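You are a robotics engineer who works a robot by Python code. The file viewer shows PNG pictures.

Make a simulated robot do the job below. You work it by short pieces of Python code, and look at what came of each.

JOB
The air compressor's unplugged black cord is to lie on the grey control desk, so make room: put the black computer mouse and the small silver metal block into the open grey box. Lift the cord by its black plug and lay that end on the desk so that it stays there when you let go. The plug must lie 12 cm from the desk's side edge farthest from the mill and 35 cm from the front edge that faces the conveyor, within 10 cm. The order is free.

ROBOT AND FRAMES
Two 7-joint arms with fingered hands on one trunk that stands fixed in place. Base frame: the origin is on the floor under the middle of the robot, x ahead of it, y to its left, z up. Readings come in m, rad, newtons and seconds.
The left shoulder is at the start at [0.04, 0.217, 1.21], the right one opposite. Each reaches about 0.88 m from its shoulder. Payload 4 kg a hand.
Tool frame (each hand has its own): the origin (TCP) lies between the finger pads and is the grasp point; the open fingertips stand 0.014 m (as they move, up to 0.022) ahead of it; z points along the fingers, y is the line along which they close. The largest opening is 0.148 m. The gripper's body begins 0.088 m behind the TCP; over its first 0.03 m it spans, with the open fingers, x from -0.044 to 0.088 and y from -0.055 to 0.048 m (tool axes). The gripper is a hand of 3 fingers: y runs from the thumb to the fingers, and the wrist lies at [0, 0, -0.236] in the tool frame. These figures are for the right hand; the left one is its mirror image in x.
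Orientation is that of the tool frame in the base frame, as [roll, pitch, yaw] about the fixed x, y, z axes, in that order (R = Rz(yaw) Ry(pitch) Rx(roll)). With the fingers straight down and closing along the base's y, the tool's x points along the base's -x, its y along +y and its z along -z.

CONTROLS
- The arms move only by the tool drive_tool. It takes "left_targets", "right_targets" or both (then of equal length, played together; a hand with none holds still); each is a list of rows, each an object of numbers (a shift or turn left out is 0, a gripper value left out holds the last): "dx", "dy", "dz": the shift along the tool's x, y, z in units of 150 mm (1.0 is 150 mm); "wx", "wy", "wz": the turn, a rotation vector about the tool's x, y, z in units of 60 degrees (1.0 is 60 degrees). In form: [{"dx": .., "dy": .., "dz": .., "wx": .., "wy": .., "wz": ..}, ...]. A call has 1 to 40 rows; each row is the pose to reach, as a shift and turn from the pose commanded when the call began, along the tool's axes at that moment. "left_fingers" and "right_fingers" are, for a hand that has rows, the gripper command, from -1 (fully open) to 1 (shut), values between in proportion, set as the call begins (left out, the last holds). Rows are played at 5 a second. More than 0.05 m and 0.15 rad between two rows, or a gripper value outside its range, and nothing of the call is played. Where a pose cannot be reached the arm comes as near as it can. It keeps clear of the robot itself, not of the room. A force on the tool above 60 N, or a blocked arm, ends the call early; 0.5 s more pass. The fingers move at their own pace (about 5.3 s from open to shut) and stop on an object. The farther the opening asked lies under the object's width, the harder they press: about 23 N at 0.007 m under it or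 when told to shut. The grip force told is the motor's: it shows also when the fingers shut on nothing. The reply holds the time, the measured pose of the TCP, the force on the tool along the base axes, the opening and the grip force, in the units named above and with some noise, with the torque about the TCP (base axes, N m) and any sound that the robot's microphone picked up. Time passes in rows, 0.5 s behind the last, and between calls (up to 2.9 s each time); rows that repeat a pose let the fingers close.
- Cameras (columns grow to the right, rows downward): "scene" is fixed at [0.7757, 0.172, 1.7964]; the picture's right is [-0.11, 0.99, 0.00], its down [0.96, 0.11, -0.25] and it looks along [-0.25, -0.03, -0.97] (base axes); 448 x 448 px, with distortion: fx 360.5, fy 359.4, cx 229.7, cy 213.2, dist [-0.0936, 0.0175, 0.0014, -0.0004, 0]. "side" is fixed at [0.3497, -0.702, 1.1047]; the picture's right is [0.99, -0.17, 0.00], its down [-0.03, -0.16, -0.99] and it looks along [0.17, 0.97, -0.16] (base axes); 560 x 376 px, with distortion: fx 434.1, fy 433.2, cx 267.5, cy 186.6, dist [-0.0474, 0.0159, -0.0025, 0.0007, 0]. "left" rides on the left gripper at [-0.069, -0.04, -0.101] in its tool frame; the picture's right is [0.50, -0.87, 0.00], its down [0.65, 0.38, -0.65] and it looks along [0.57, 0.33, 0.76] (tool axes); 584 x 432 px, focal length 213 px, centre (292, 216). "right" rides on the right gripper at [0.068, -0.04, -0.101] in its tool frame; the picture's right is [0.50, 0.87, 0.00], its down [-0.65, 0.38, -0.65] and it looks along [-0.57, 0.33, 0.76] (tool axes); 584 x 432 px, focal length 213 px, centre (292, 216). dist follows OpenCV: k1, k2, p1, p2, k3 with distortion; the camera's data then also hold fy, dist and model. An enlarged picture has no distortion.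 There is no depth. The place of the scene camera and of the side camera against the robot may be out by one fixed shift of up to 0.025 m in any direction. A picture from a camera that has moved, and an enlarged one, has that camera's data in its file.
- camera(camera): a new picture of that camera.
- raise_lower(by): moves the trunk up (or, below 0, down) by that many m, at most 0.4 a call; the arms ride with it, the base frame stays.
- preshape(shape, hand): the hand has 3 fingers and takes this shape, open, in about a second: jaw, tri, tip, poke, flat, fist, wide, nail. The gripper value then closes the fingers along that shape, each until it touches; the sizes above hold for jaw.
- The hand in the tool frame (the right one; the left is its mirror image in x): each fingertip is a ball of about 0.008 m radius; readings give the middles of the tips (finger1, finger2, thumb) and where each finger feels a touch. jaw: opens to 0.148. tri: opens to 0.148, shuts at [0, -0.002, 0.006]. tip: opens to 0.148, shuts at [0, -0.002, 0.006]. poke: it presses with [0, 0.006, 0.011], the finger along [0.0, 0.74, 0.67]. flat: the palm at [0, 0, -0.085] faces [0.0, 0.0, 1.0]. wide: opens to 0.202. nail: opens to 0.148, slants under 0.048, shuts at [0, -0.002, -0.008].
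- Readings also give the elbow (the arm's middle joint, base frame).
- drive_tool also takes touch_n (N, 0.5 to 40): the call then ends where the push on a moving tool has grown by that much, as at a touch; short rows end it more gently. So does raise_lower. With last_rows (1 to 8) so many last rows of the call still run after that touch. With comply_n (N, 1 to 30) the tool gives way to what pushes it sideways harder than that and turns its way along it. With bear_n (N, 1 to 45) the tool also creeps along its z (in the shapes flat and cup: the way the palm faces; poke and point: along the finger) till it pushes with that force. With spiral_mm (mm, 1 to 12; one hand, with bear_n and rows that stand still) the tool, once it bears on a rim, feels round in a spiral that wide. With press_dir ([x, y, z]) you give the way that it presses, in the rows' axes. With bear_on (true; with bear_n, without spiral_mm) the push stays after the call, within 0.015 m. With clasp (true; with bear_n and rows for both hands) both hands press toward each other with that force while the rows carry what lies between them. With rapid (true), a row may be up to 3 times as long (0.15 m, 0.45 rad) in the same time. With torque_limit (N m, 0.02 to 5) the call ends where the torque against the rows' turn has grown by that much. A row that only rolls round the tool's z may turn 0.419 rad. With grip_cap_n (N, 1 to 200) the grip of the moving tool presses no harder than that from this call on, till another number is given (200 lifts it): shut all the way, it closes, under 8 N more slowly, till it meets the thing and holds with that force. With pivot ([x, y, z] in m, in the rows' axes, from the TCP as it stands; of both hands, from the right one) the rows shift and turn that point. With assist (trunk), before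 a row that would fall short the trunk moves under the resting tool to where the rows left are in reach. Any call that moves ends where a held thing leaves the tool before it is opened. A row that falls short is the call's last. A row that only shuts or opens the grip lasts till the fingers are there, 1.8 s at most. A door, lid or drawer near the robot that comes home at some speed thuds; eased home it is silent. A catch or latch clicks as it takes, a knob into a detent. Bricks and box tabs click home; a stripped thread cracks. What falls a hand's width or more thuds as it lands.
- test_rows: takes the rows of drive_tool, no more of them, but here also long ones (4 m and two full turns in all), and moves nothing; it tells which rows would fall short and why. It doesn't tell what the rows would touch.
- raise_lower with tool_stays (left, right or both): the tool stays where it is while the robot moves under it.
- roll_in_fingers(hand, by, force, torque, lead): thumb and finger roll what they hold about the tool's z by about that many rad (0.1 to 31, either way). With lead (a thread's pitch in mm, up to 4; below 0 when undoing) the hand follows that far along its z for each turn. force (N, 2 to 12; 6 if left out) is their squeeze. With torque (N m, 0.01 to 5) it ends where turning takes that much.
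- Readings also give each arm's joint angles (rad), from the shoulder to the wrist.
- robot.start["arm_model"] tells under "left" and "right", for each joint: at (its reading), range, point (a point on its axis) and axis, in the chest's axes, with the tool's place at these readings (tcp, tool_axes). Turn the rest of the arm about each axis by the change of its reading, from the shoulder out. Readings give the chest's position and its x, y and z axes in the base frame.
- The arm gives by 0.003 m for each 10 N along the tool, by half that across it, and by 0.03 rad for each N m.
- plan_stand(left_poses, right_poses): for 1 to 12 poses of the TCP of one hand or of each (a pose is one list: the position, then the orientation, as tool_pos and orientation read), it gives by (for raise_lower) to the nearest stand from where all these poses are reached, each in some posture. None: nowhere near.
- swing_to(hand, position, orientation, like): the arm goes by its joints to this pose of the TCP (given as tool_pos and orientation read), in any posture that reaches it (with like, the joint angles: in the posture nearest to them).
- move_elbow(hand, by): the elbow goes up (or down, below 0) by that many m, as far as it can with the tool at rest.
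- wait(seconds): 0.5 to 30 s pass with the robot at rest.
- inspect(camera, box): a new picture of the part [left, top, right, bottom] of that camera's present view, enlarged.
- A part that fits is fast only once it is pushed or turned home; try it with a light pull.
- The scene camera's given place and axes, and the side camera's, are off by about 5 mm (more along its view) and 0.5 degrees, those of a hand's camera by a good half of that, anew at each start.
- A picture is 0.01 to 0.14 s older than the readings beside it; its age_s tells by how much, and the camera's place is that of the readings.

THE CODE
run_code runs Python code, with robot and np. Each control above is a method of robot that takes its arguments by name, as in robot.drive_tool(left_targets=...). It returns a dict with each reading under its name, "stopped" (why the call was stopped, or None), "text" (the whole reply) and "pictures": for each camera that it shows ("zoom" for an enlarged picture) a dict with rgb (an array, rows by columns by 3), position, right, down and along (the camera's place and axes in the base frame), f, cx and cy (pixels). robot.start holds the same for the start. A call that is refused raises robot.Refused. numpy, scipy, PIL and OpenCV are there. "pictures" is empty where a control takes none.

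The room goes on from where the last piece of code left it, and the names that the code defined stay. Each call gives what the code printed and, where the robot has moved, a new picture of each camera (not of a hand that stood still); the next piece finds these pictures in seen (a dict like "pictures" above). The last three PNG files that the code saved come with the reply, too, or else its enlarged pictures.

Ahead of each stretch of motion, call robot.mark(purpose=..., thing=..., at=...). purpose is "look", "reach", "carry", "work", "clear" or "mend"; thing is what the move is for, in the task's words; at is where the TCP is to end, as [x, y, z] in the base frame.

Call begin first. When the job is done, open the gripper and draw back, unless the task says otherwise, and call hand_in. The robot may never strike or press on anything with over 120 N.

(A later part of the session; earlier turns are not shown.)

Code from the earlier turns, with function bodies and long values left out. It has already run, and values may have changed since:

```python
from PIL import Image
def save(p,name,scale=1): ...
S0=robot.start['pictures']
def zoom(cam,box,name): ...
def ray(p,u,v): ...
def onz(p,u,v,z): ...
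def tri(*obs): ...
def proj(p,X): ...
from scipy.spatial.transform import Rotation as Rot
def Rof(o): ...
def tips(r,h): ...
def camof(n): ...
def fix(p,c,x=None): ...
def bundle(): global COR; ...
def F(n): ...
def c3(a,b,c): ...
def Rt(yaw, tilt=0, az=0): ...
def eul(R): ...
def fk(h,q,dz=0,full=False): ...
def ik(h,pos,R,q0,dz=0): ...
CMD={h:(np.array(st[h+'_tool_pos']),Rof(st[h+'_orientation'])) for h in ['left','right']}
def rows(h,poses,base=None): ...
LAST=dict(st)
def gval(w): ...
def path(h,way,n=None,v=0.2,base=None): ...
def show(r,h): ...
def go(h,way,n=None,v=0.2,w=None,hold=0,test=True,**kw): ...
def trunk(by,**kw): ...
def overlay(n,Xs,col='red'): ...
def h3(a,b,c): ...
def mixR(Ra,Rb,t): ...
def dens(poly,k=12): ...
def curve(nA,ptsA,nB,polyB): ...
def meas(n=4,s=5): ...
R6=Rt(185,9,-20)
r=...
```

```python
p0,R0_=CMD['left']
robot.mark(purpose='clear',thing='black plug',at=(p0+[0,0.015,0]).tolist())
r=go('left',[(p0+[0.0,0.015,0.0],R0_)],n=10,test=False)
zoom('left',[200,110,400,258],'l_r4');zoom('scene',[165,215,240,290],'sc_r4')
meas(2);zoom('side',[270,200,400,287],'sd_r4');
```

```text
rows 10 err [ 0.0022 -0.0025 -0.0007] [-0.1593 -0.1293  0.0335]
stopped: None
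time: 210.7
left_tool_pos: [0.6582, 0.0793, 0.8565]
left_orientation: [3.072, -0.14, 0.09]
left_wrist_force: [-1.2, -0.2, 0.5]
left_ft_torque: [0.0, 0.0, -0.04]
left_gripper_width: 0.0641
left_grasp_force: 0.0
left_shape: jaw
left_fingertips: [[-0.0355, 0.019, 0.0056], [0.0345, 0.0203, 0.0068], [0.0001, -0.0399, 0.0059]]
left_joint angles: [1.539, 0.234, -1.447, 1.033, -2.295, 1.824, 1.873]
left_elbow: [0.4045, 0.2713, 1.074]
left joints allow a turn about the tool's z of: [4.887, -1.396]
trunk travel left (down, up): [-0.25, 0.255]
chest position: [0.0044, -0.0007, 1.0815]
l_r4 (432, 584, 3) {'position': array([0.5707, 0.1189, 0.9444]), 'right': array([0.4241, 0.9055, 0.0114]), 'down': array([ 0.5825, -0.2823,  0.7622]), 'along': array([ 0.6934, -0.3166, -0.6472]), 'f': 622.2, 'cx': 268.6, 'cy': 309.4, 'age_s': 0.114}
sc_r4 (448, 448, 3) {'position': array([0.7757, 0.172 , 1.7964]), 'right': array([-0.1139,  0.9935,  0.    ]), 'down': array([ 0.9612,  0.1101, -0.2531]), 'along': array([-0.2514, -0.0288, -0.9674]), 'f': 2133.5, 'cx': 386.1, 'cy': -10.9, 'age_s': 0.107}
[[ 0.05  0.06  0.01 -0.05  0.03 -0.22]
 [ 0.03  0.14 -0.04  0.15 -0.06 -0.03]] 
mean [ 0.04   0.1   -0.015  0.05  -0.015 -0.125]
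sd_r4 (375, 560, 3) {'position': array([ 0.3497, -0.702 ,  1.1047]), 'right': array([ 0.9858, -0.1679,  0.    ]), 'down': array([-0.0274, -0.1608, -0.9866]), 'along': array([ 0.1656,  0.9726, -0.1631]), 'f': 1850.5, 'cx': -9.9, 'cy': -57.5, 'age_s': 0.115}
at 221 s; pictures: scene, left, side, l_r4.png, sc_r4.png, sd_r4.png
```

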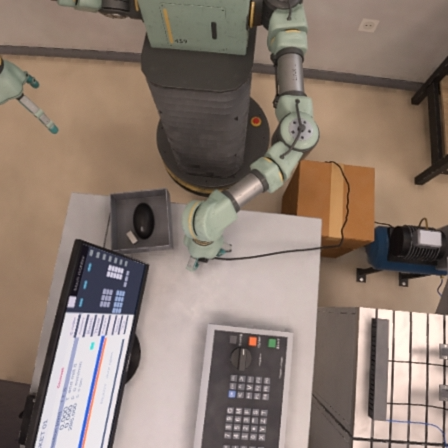

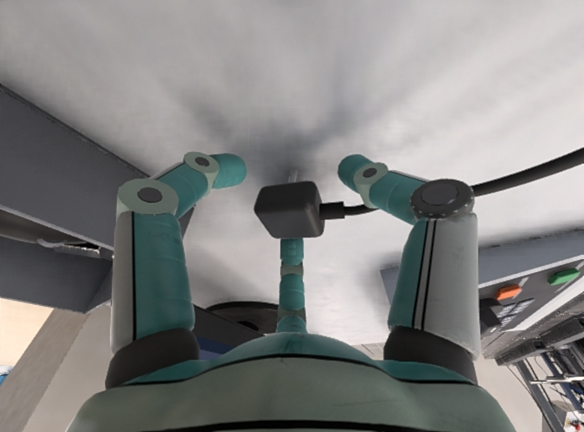

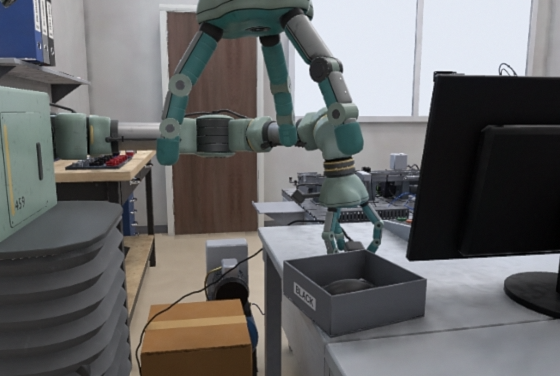

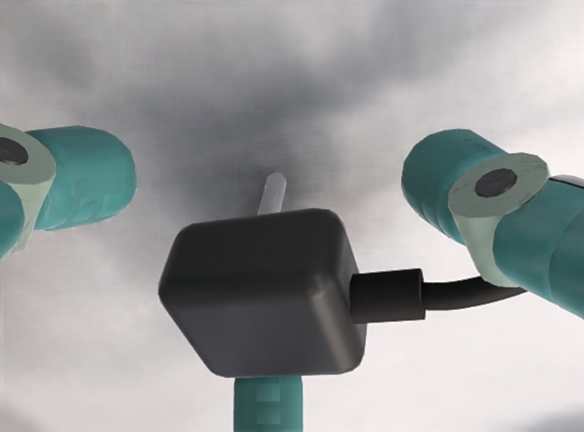

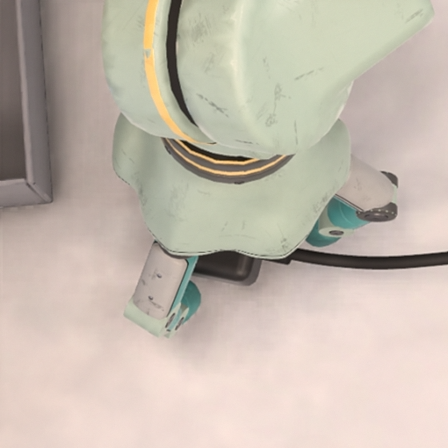

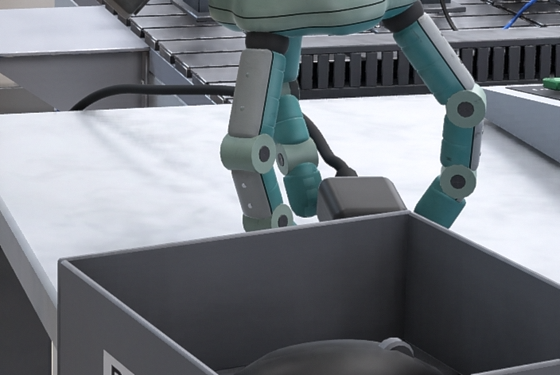

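```python
zoom('left',[200,110,400,258],'l_r5');zoom('scene',[180,170,350,340],'sc_r5');zoom('side',[245,195,385,289],'sd_r5');
```

```text
l_r5 (432, 584, 3) {'position': array([0.573 , 0.1193, 0.9448]), 'right': array([0.425 , 0.9051, 0.0089]), 'down': array([ 0.584 , -0.2816,  0.7613]), 'along': array([ 0.6916, -0.3184, -0.6482]), 'f': 622.2, 'cx': 268.6, 'cy': 309.4, 'age_s': 0.115}
sc_r5 (448, 448, 3) {'position': array([0.7757, 0.172 , 1.7964]), 'right': array([-0.1139,  0.9935,  0.    ]), 'down': array([ 0.9612,  0.1101, -0.2531]), 'along': array([-0.2514, -0.0288, -0.9674]), 'f': 929.1, 'cx': 130.4, 'cy': 113.2, 'age_s': 0.109}
sd_r5 (375, 560, 3) {'position': array([ 0.3497, -0.702 ,  1.1047]), 'right': array([ 0.9858, -0.1679,  0.    ]), 'down': array([-0.0274, -0.1608, -0.9866]), 'along': array([ 0.1656,  0.9726, -0.1631]), 'f': 1716.1, 'cx': 90.8, 'cy': -33.5, 'age_s': 0.115}
at 221 s; pictures: l_r5.png, sc_r5.png, sd_r5.png
```

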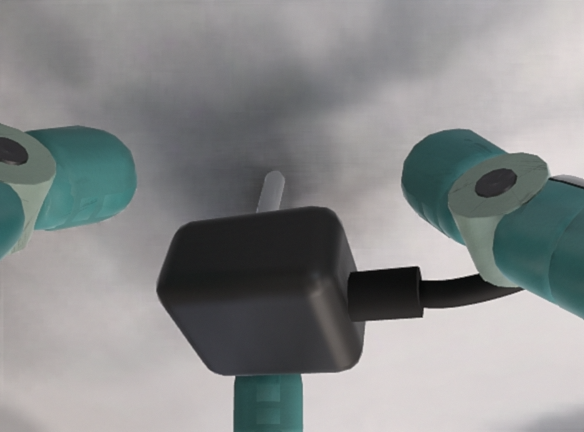

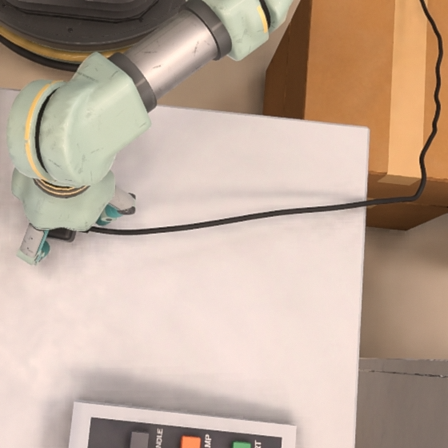

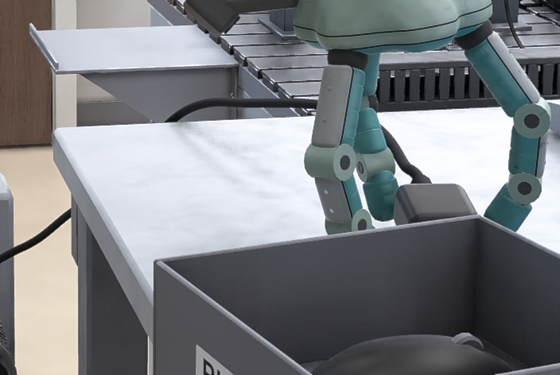

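```python
scp=[(90,230),(110,232),(135,233),(170,230),(210,224),(250,217),(290,211),(330,207),(365,204),(395,201),(415,198),(423,185)]
c=curve('sd_r5',[(420,178),(403,165),(393,145),(385,133),(317,104),(280,103),(240,103),(210,102),(188,109),(172,119)],'sc_r5',scp)
print('relief end',tri((F('l_r5'),421,292),(F('sd_r5'),421,179),(F('sc_r4'),291,255)))
print('rear top -x',tri((F('l_r5'),168,290),(F('sd_r5'),415,214)))
print('front top -x',tri((F('l_r5'),322,285),(F('sd_r5'),403,188)))
print('front top +x',tri((F('l_r5'),352,365),(F('sd_r5'),459,187),(F('sc_r4'),247,277)))
print('pin',onz(F('l_r5'),274,178,0.826))
print(tips(LAST,'left'))
```

```text
(420, 178) [ 95. 230.] (array([0.6705, 0.1162, 0.865 ]), [0.0001, 0.0001])
(403, 165) [118. 232.] (array([0.6698, 0.14  , 0.8652]), [0.0, 0.0])
(393, 145) [133. 233.] (array([0.6695, 0.155 , 0.8721]), [0.0002, 0.0002])
(385, 133) [144. 232.] (array([0.6683, 0.1658, 0.876 ]), [0.0001, 0.0001])
(317, 104) [213. 223.] (array([0.6514, 0.2347, 0.8758]), [0.0002, 0.0002])
(280, 103) [250. 217.] (array([0.6397, 0.2719, 0.8677]), [0.0, 0.0])
(240, 103) [293. 211.] (array([0.6267, 0.317 , 0.8571]), [0.0001, 0.0001])
(210, 102) [330. 207.] (array([0.6171, 0.3561, 0.8485]), [0.0, 0.0])
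(188, 109) [356. 205.] (array([0.6095, 0.3859, 0.8366]), [0.0002, 0.0002])
(172, 119) [375. 203.] (array([0.6033, 0.4084, 0.8243]), [0.0001, 0.0001])
len [0.0238 0.0403 0.0519 0.1228 0.1626 0.2108 0.2519 0.2849 0.3113]
relief end (array([0.6682, 0.1092, 0.8644]), [0.0027, 0.0021, 0.0016])
rear top -x (array([0.6468, 0.0629, 0.8626]), [0.0017, 0.0017])
front top -x (array([0.6522, 0.0927, 0.8672]), [0.0006, 0.0006])
front top +x (array([0.681 , 0.0904, 0.8663]), [0.002, 0.0011, 0.0016])
pin [0.6548 0.0823 0.826 ]
[[0.6239 0.0576 0.8496]
 [0.6932 0.0625 0.8583]
 [0.6544 0.1194 0.8502]]
at 221 s; pictures: none, as the robot has not moved
```

```python
p0,R0_=CMD['left']
Rz=lambda a:Rot.from_euler('z',a,degrees=True).as_matrix()
robot.mark(purpose='clear',thing='black plug',at=[0.47,0.17,1.08])
r=go('left',[(p0+[0,0,0.004],Rz(8)@R0_),(p0+[-0.001,0,0.03],Rz(12)@R0_),(p0+[-0.008,0.002,0.075],Rz(12)@R0_)],n=9,w=0.148)
zoom('scene',[165,215,240,290],'sc_e0')
r=go('left',[([0.59,0.11,1.02],Rt(185,12,-5)),([0.47,0.17,1.08],Rt(170,18,5))],n=9)
zoom('scene',[165,215,240,290],'sc_e1')
r=robot.wait(seconds=20);LAST.update(r)
zoom('scene',[165,215,240,290],'sc_e2');
```

```text
rows 9 err [-0.0003  0.     -0.0003] [ 0.1834  0.1761 -0.0512]
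stopped: None
time: 222.8
left_tool_pos: [0.6477, 0.0838, 0.9319]
left_orientation: [3.079, -0.136, 0.297]
left_wrist_force: [0.4, 0.1, 0.3]
left_ft_torque: [0.03, 0.02, 0.02]
left_gripper_width: 0.1473
left_grasp_force: 0.2
left_shape: jaw
left_fingertips: [[-0.0711, 0.0414, 0.0066], [0.0708, 0.0412, 0.0059], [-0.0006, -0.0818, 0.0055]]
left_joint angles: [1.674, 0.23, -1.457, 1.049, -2.297, 1.976, 2.03]
left_elbow: [0.4004, 0.2699, 1.1223]
left joints allow a turn about the tool's z of: [5.061, -1.222]
trunk travel left (down, up): [-0.25, 0.255]
chest position: [0.0043, -0.0007, 1.0815]
sc_e0 (448, 448, 3) {'position': array([0.7757, 0.172 , 1.7964]), 'right': array([-0.1139,  0.9935,  0.    ]), 'down': array([ 0.9612,  0.1101, -0.2531]), 'along': array([-0.2514, -0.0288, -0.9674]), 'f': 2133.5, 'cx': 386.1, 'cy': -10.9, 'age_s': 0.102}
rows 9 err [ 0.0007 -0.0013 -0.0016] [ 0.0172 -0.1136  0.0895]
stopped: None
time: 225.1
left_tool_pos: [0.4707, 0.1687, 1.0784]
left_orientation: [-3.057, -0.305, -0.186]
left_wrist_force: [0.1, 0.6, -0.3]
left_ft_torque: [0.01, 0.0, 0.04]
left_gripper_width: 0.1473
left_grasp_force: 0.1
left_shape: jaw
left_fingertips: [[-0.0711, 0.0414, 0.0066], [0.0708, 0.0412, 0.0059], [-0.0006, -0.0818, 0.0055]]
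left_joint angles: [2.035, 0.66, -1.428, 1.932, -2.173, 2.217, 1.902]
left_elbow: [0.3128, 0.4167, 1.2211]
left joints allow a turn about the tool's z of: [5.061, -1.571]
trunk travel left (down, up): [-0.25, 0.255]
chest position: [0.0037, -0.0013, 1.0817]
sc_e1 (448, 448, 3) {'position': array([0.7757, 0.172 , 1.7964]), 'right': array([-0.1139,  0.9935,  0.    ]), 'down': array([ 0.9612,  0.1101, -0.2531]), 'along': array([-0.2514, -0.0288, -0.9674]), 'f': 2133.5, 'cx': 386.1, 'cy': -10.9, 'age_s': 0.111}
sc_e2 (448, 448, 3) {'position': array([0.7757, 0.172 , 1.7964]), 'right': array([-0.1139,  0.9935,  0.    ]), 'down': array([ 0.9612,  0.1101, -0.2531]), 'along': array([-0.2514, -0.0288, -0.9674]), 'f': 2133.5, 'cx': 386.1, 'cy': -10.9, 'age_s': 0.114}
at 245 s; pictures: scene, left, side, sc_e0.png, sc_e1.png, sc_e2.png
```

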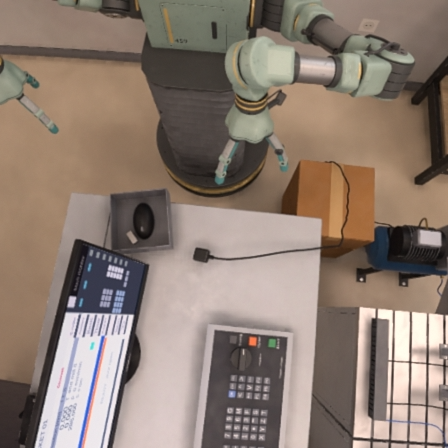

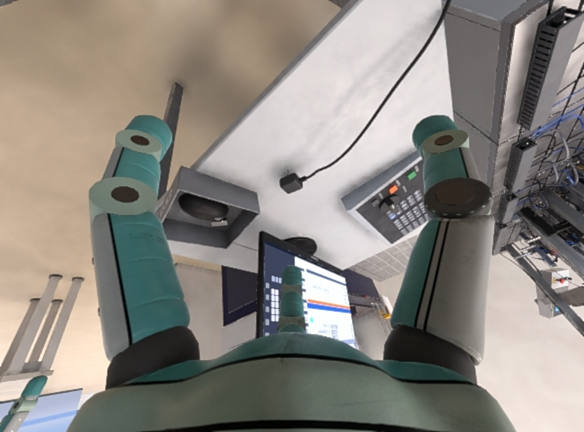

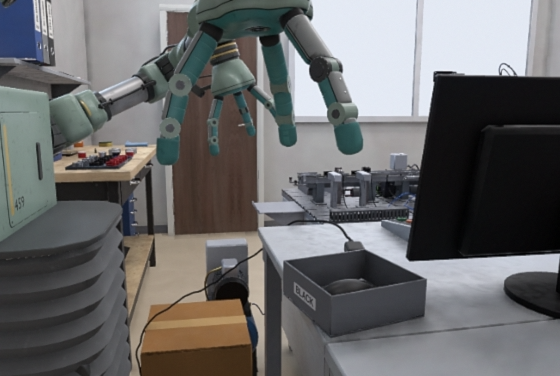

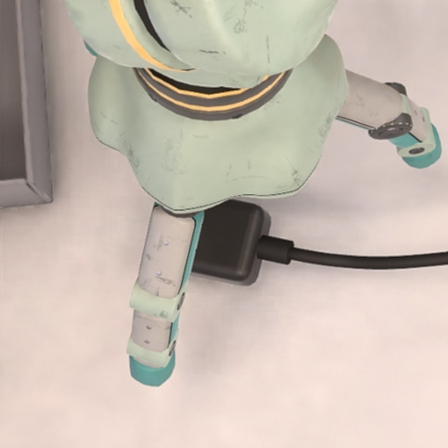

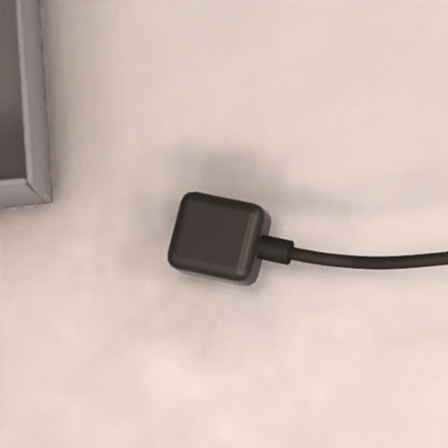

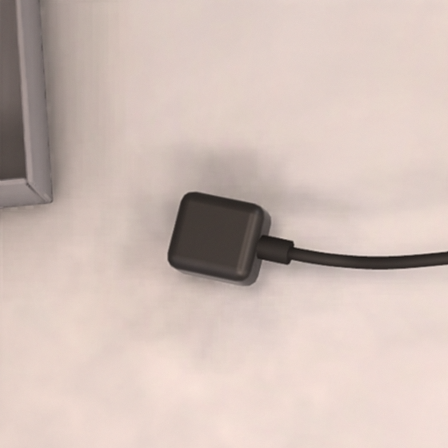

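```python
pc=onz(F('sc_e2'),216,236,0.865);print(pc,'from side',pc[0]-0.521,'from front',0.399-pc[1],'off',np.hypot(pc[0]-0.641,pc[1]-0.049))
zoom('scene',[90,170,200,280],'sc_end');zoom('left',[150,0,470,260],'l_end')
now=robot.camera(camera='scene')['pictures']['scene']
Image.fromarray(np.hstack([np.asarray(S0['scene']['rgb']),np.asarray(now['rgb'])]).astype(np.uint8)).resize((1344,672)).save('cmp.png')
```

```text
[0.665  0.0756 0.865 ] from side 0.14400951854097455 from front 0.32335504528410236 off 0.035866566498364984
sc_end (448, 448, 3) {'position': array([0.7757, 0.172 , 1.7964]), 'right': array([-0.1139,  0.9935,  0.    ]), 'down': array([ 0.9612,  0.1101, -0.2531]), 'along': array([-0.2514, -0.0288, -0.9674]), 'f': 1438.6, 'cx': 566.5, 'cy': 176.2, 'age_s': 0.114}
l_end (432, 584, 3) {'position': array([0.3809, 0.2148, 1.1577]), 'right': array([0.6056, 0.7642, 0.2216]), 'down': array([ 0.353 , -0.5076,  0.7859]), 'along': array([ 0.7131, -0.3978, -0.5772]), 'f': 354.2, 'cx': 262.1, 'cy': 358.9, 'age_s': 0.121}
at 245 s; pictures: sc_end.png, l_end.png, cmp.png
```

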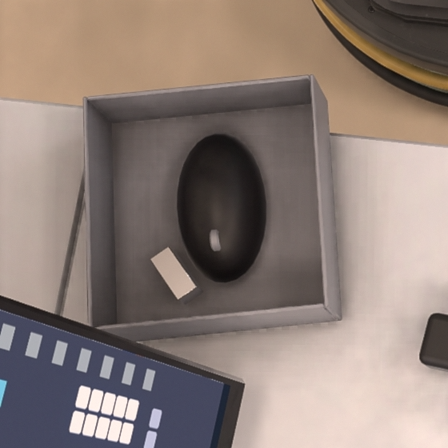

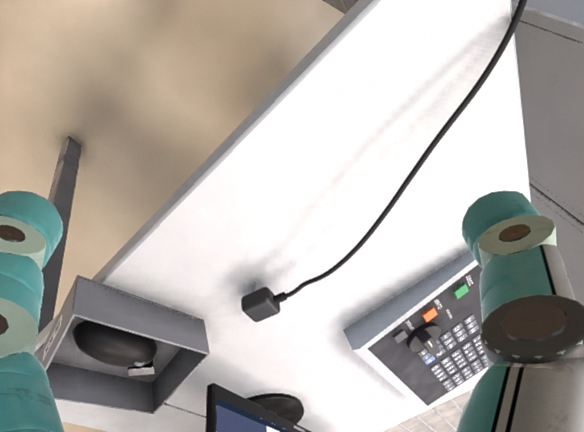

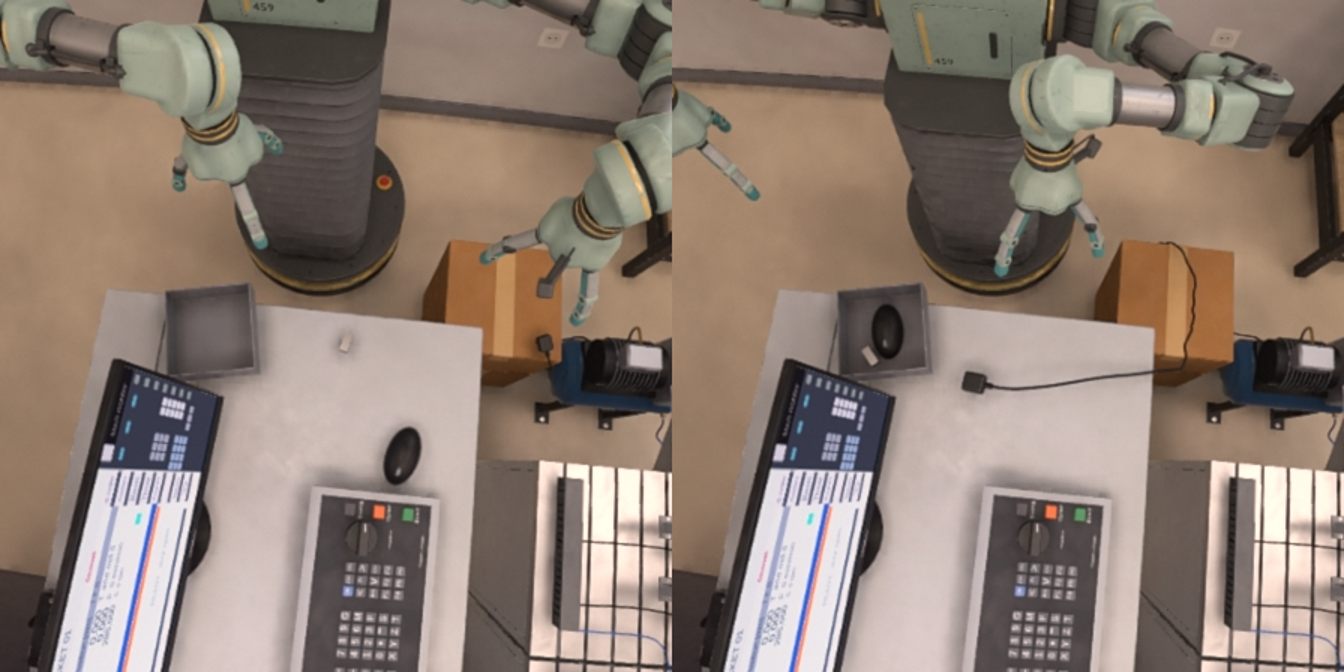

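Request:
hand_in()

```text
Handed in.
```

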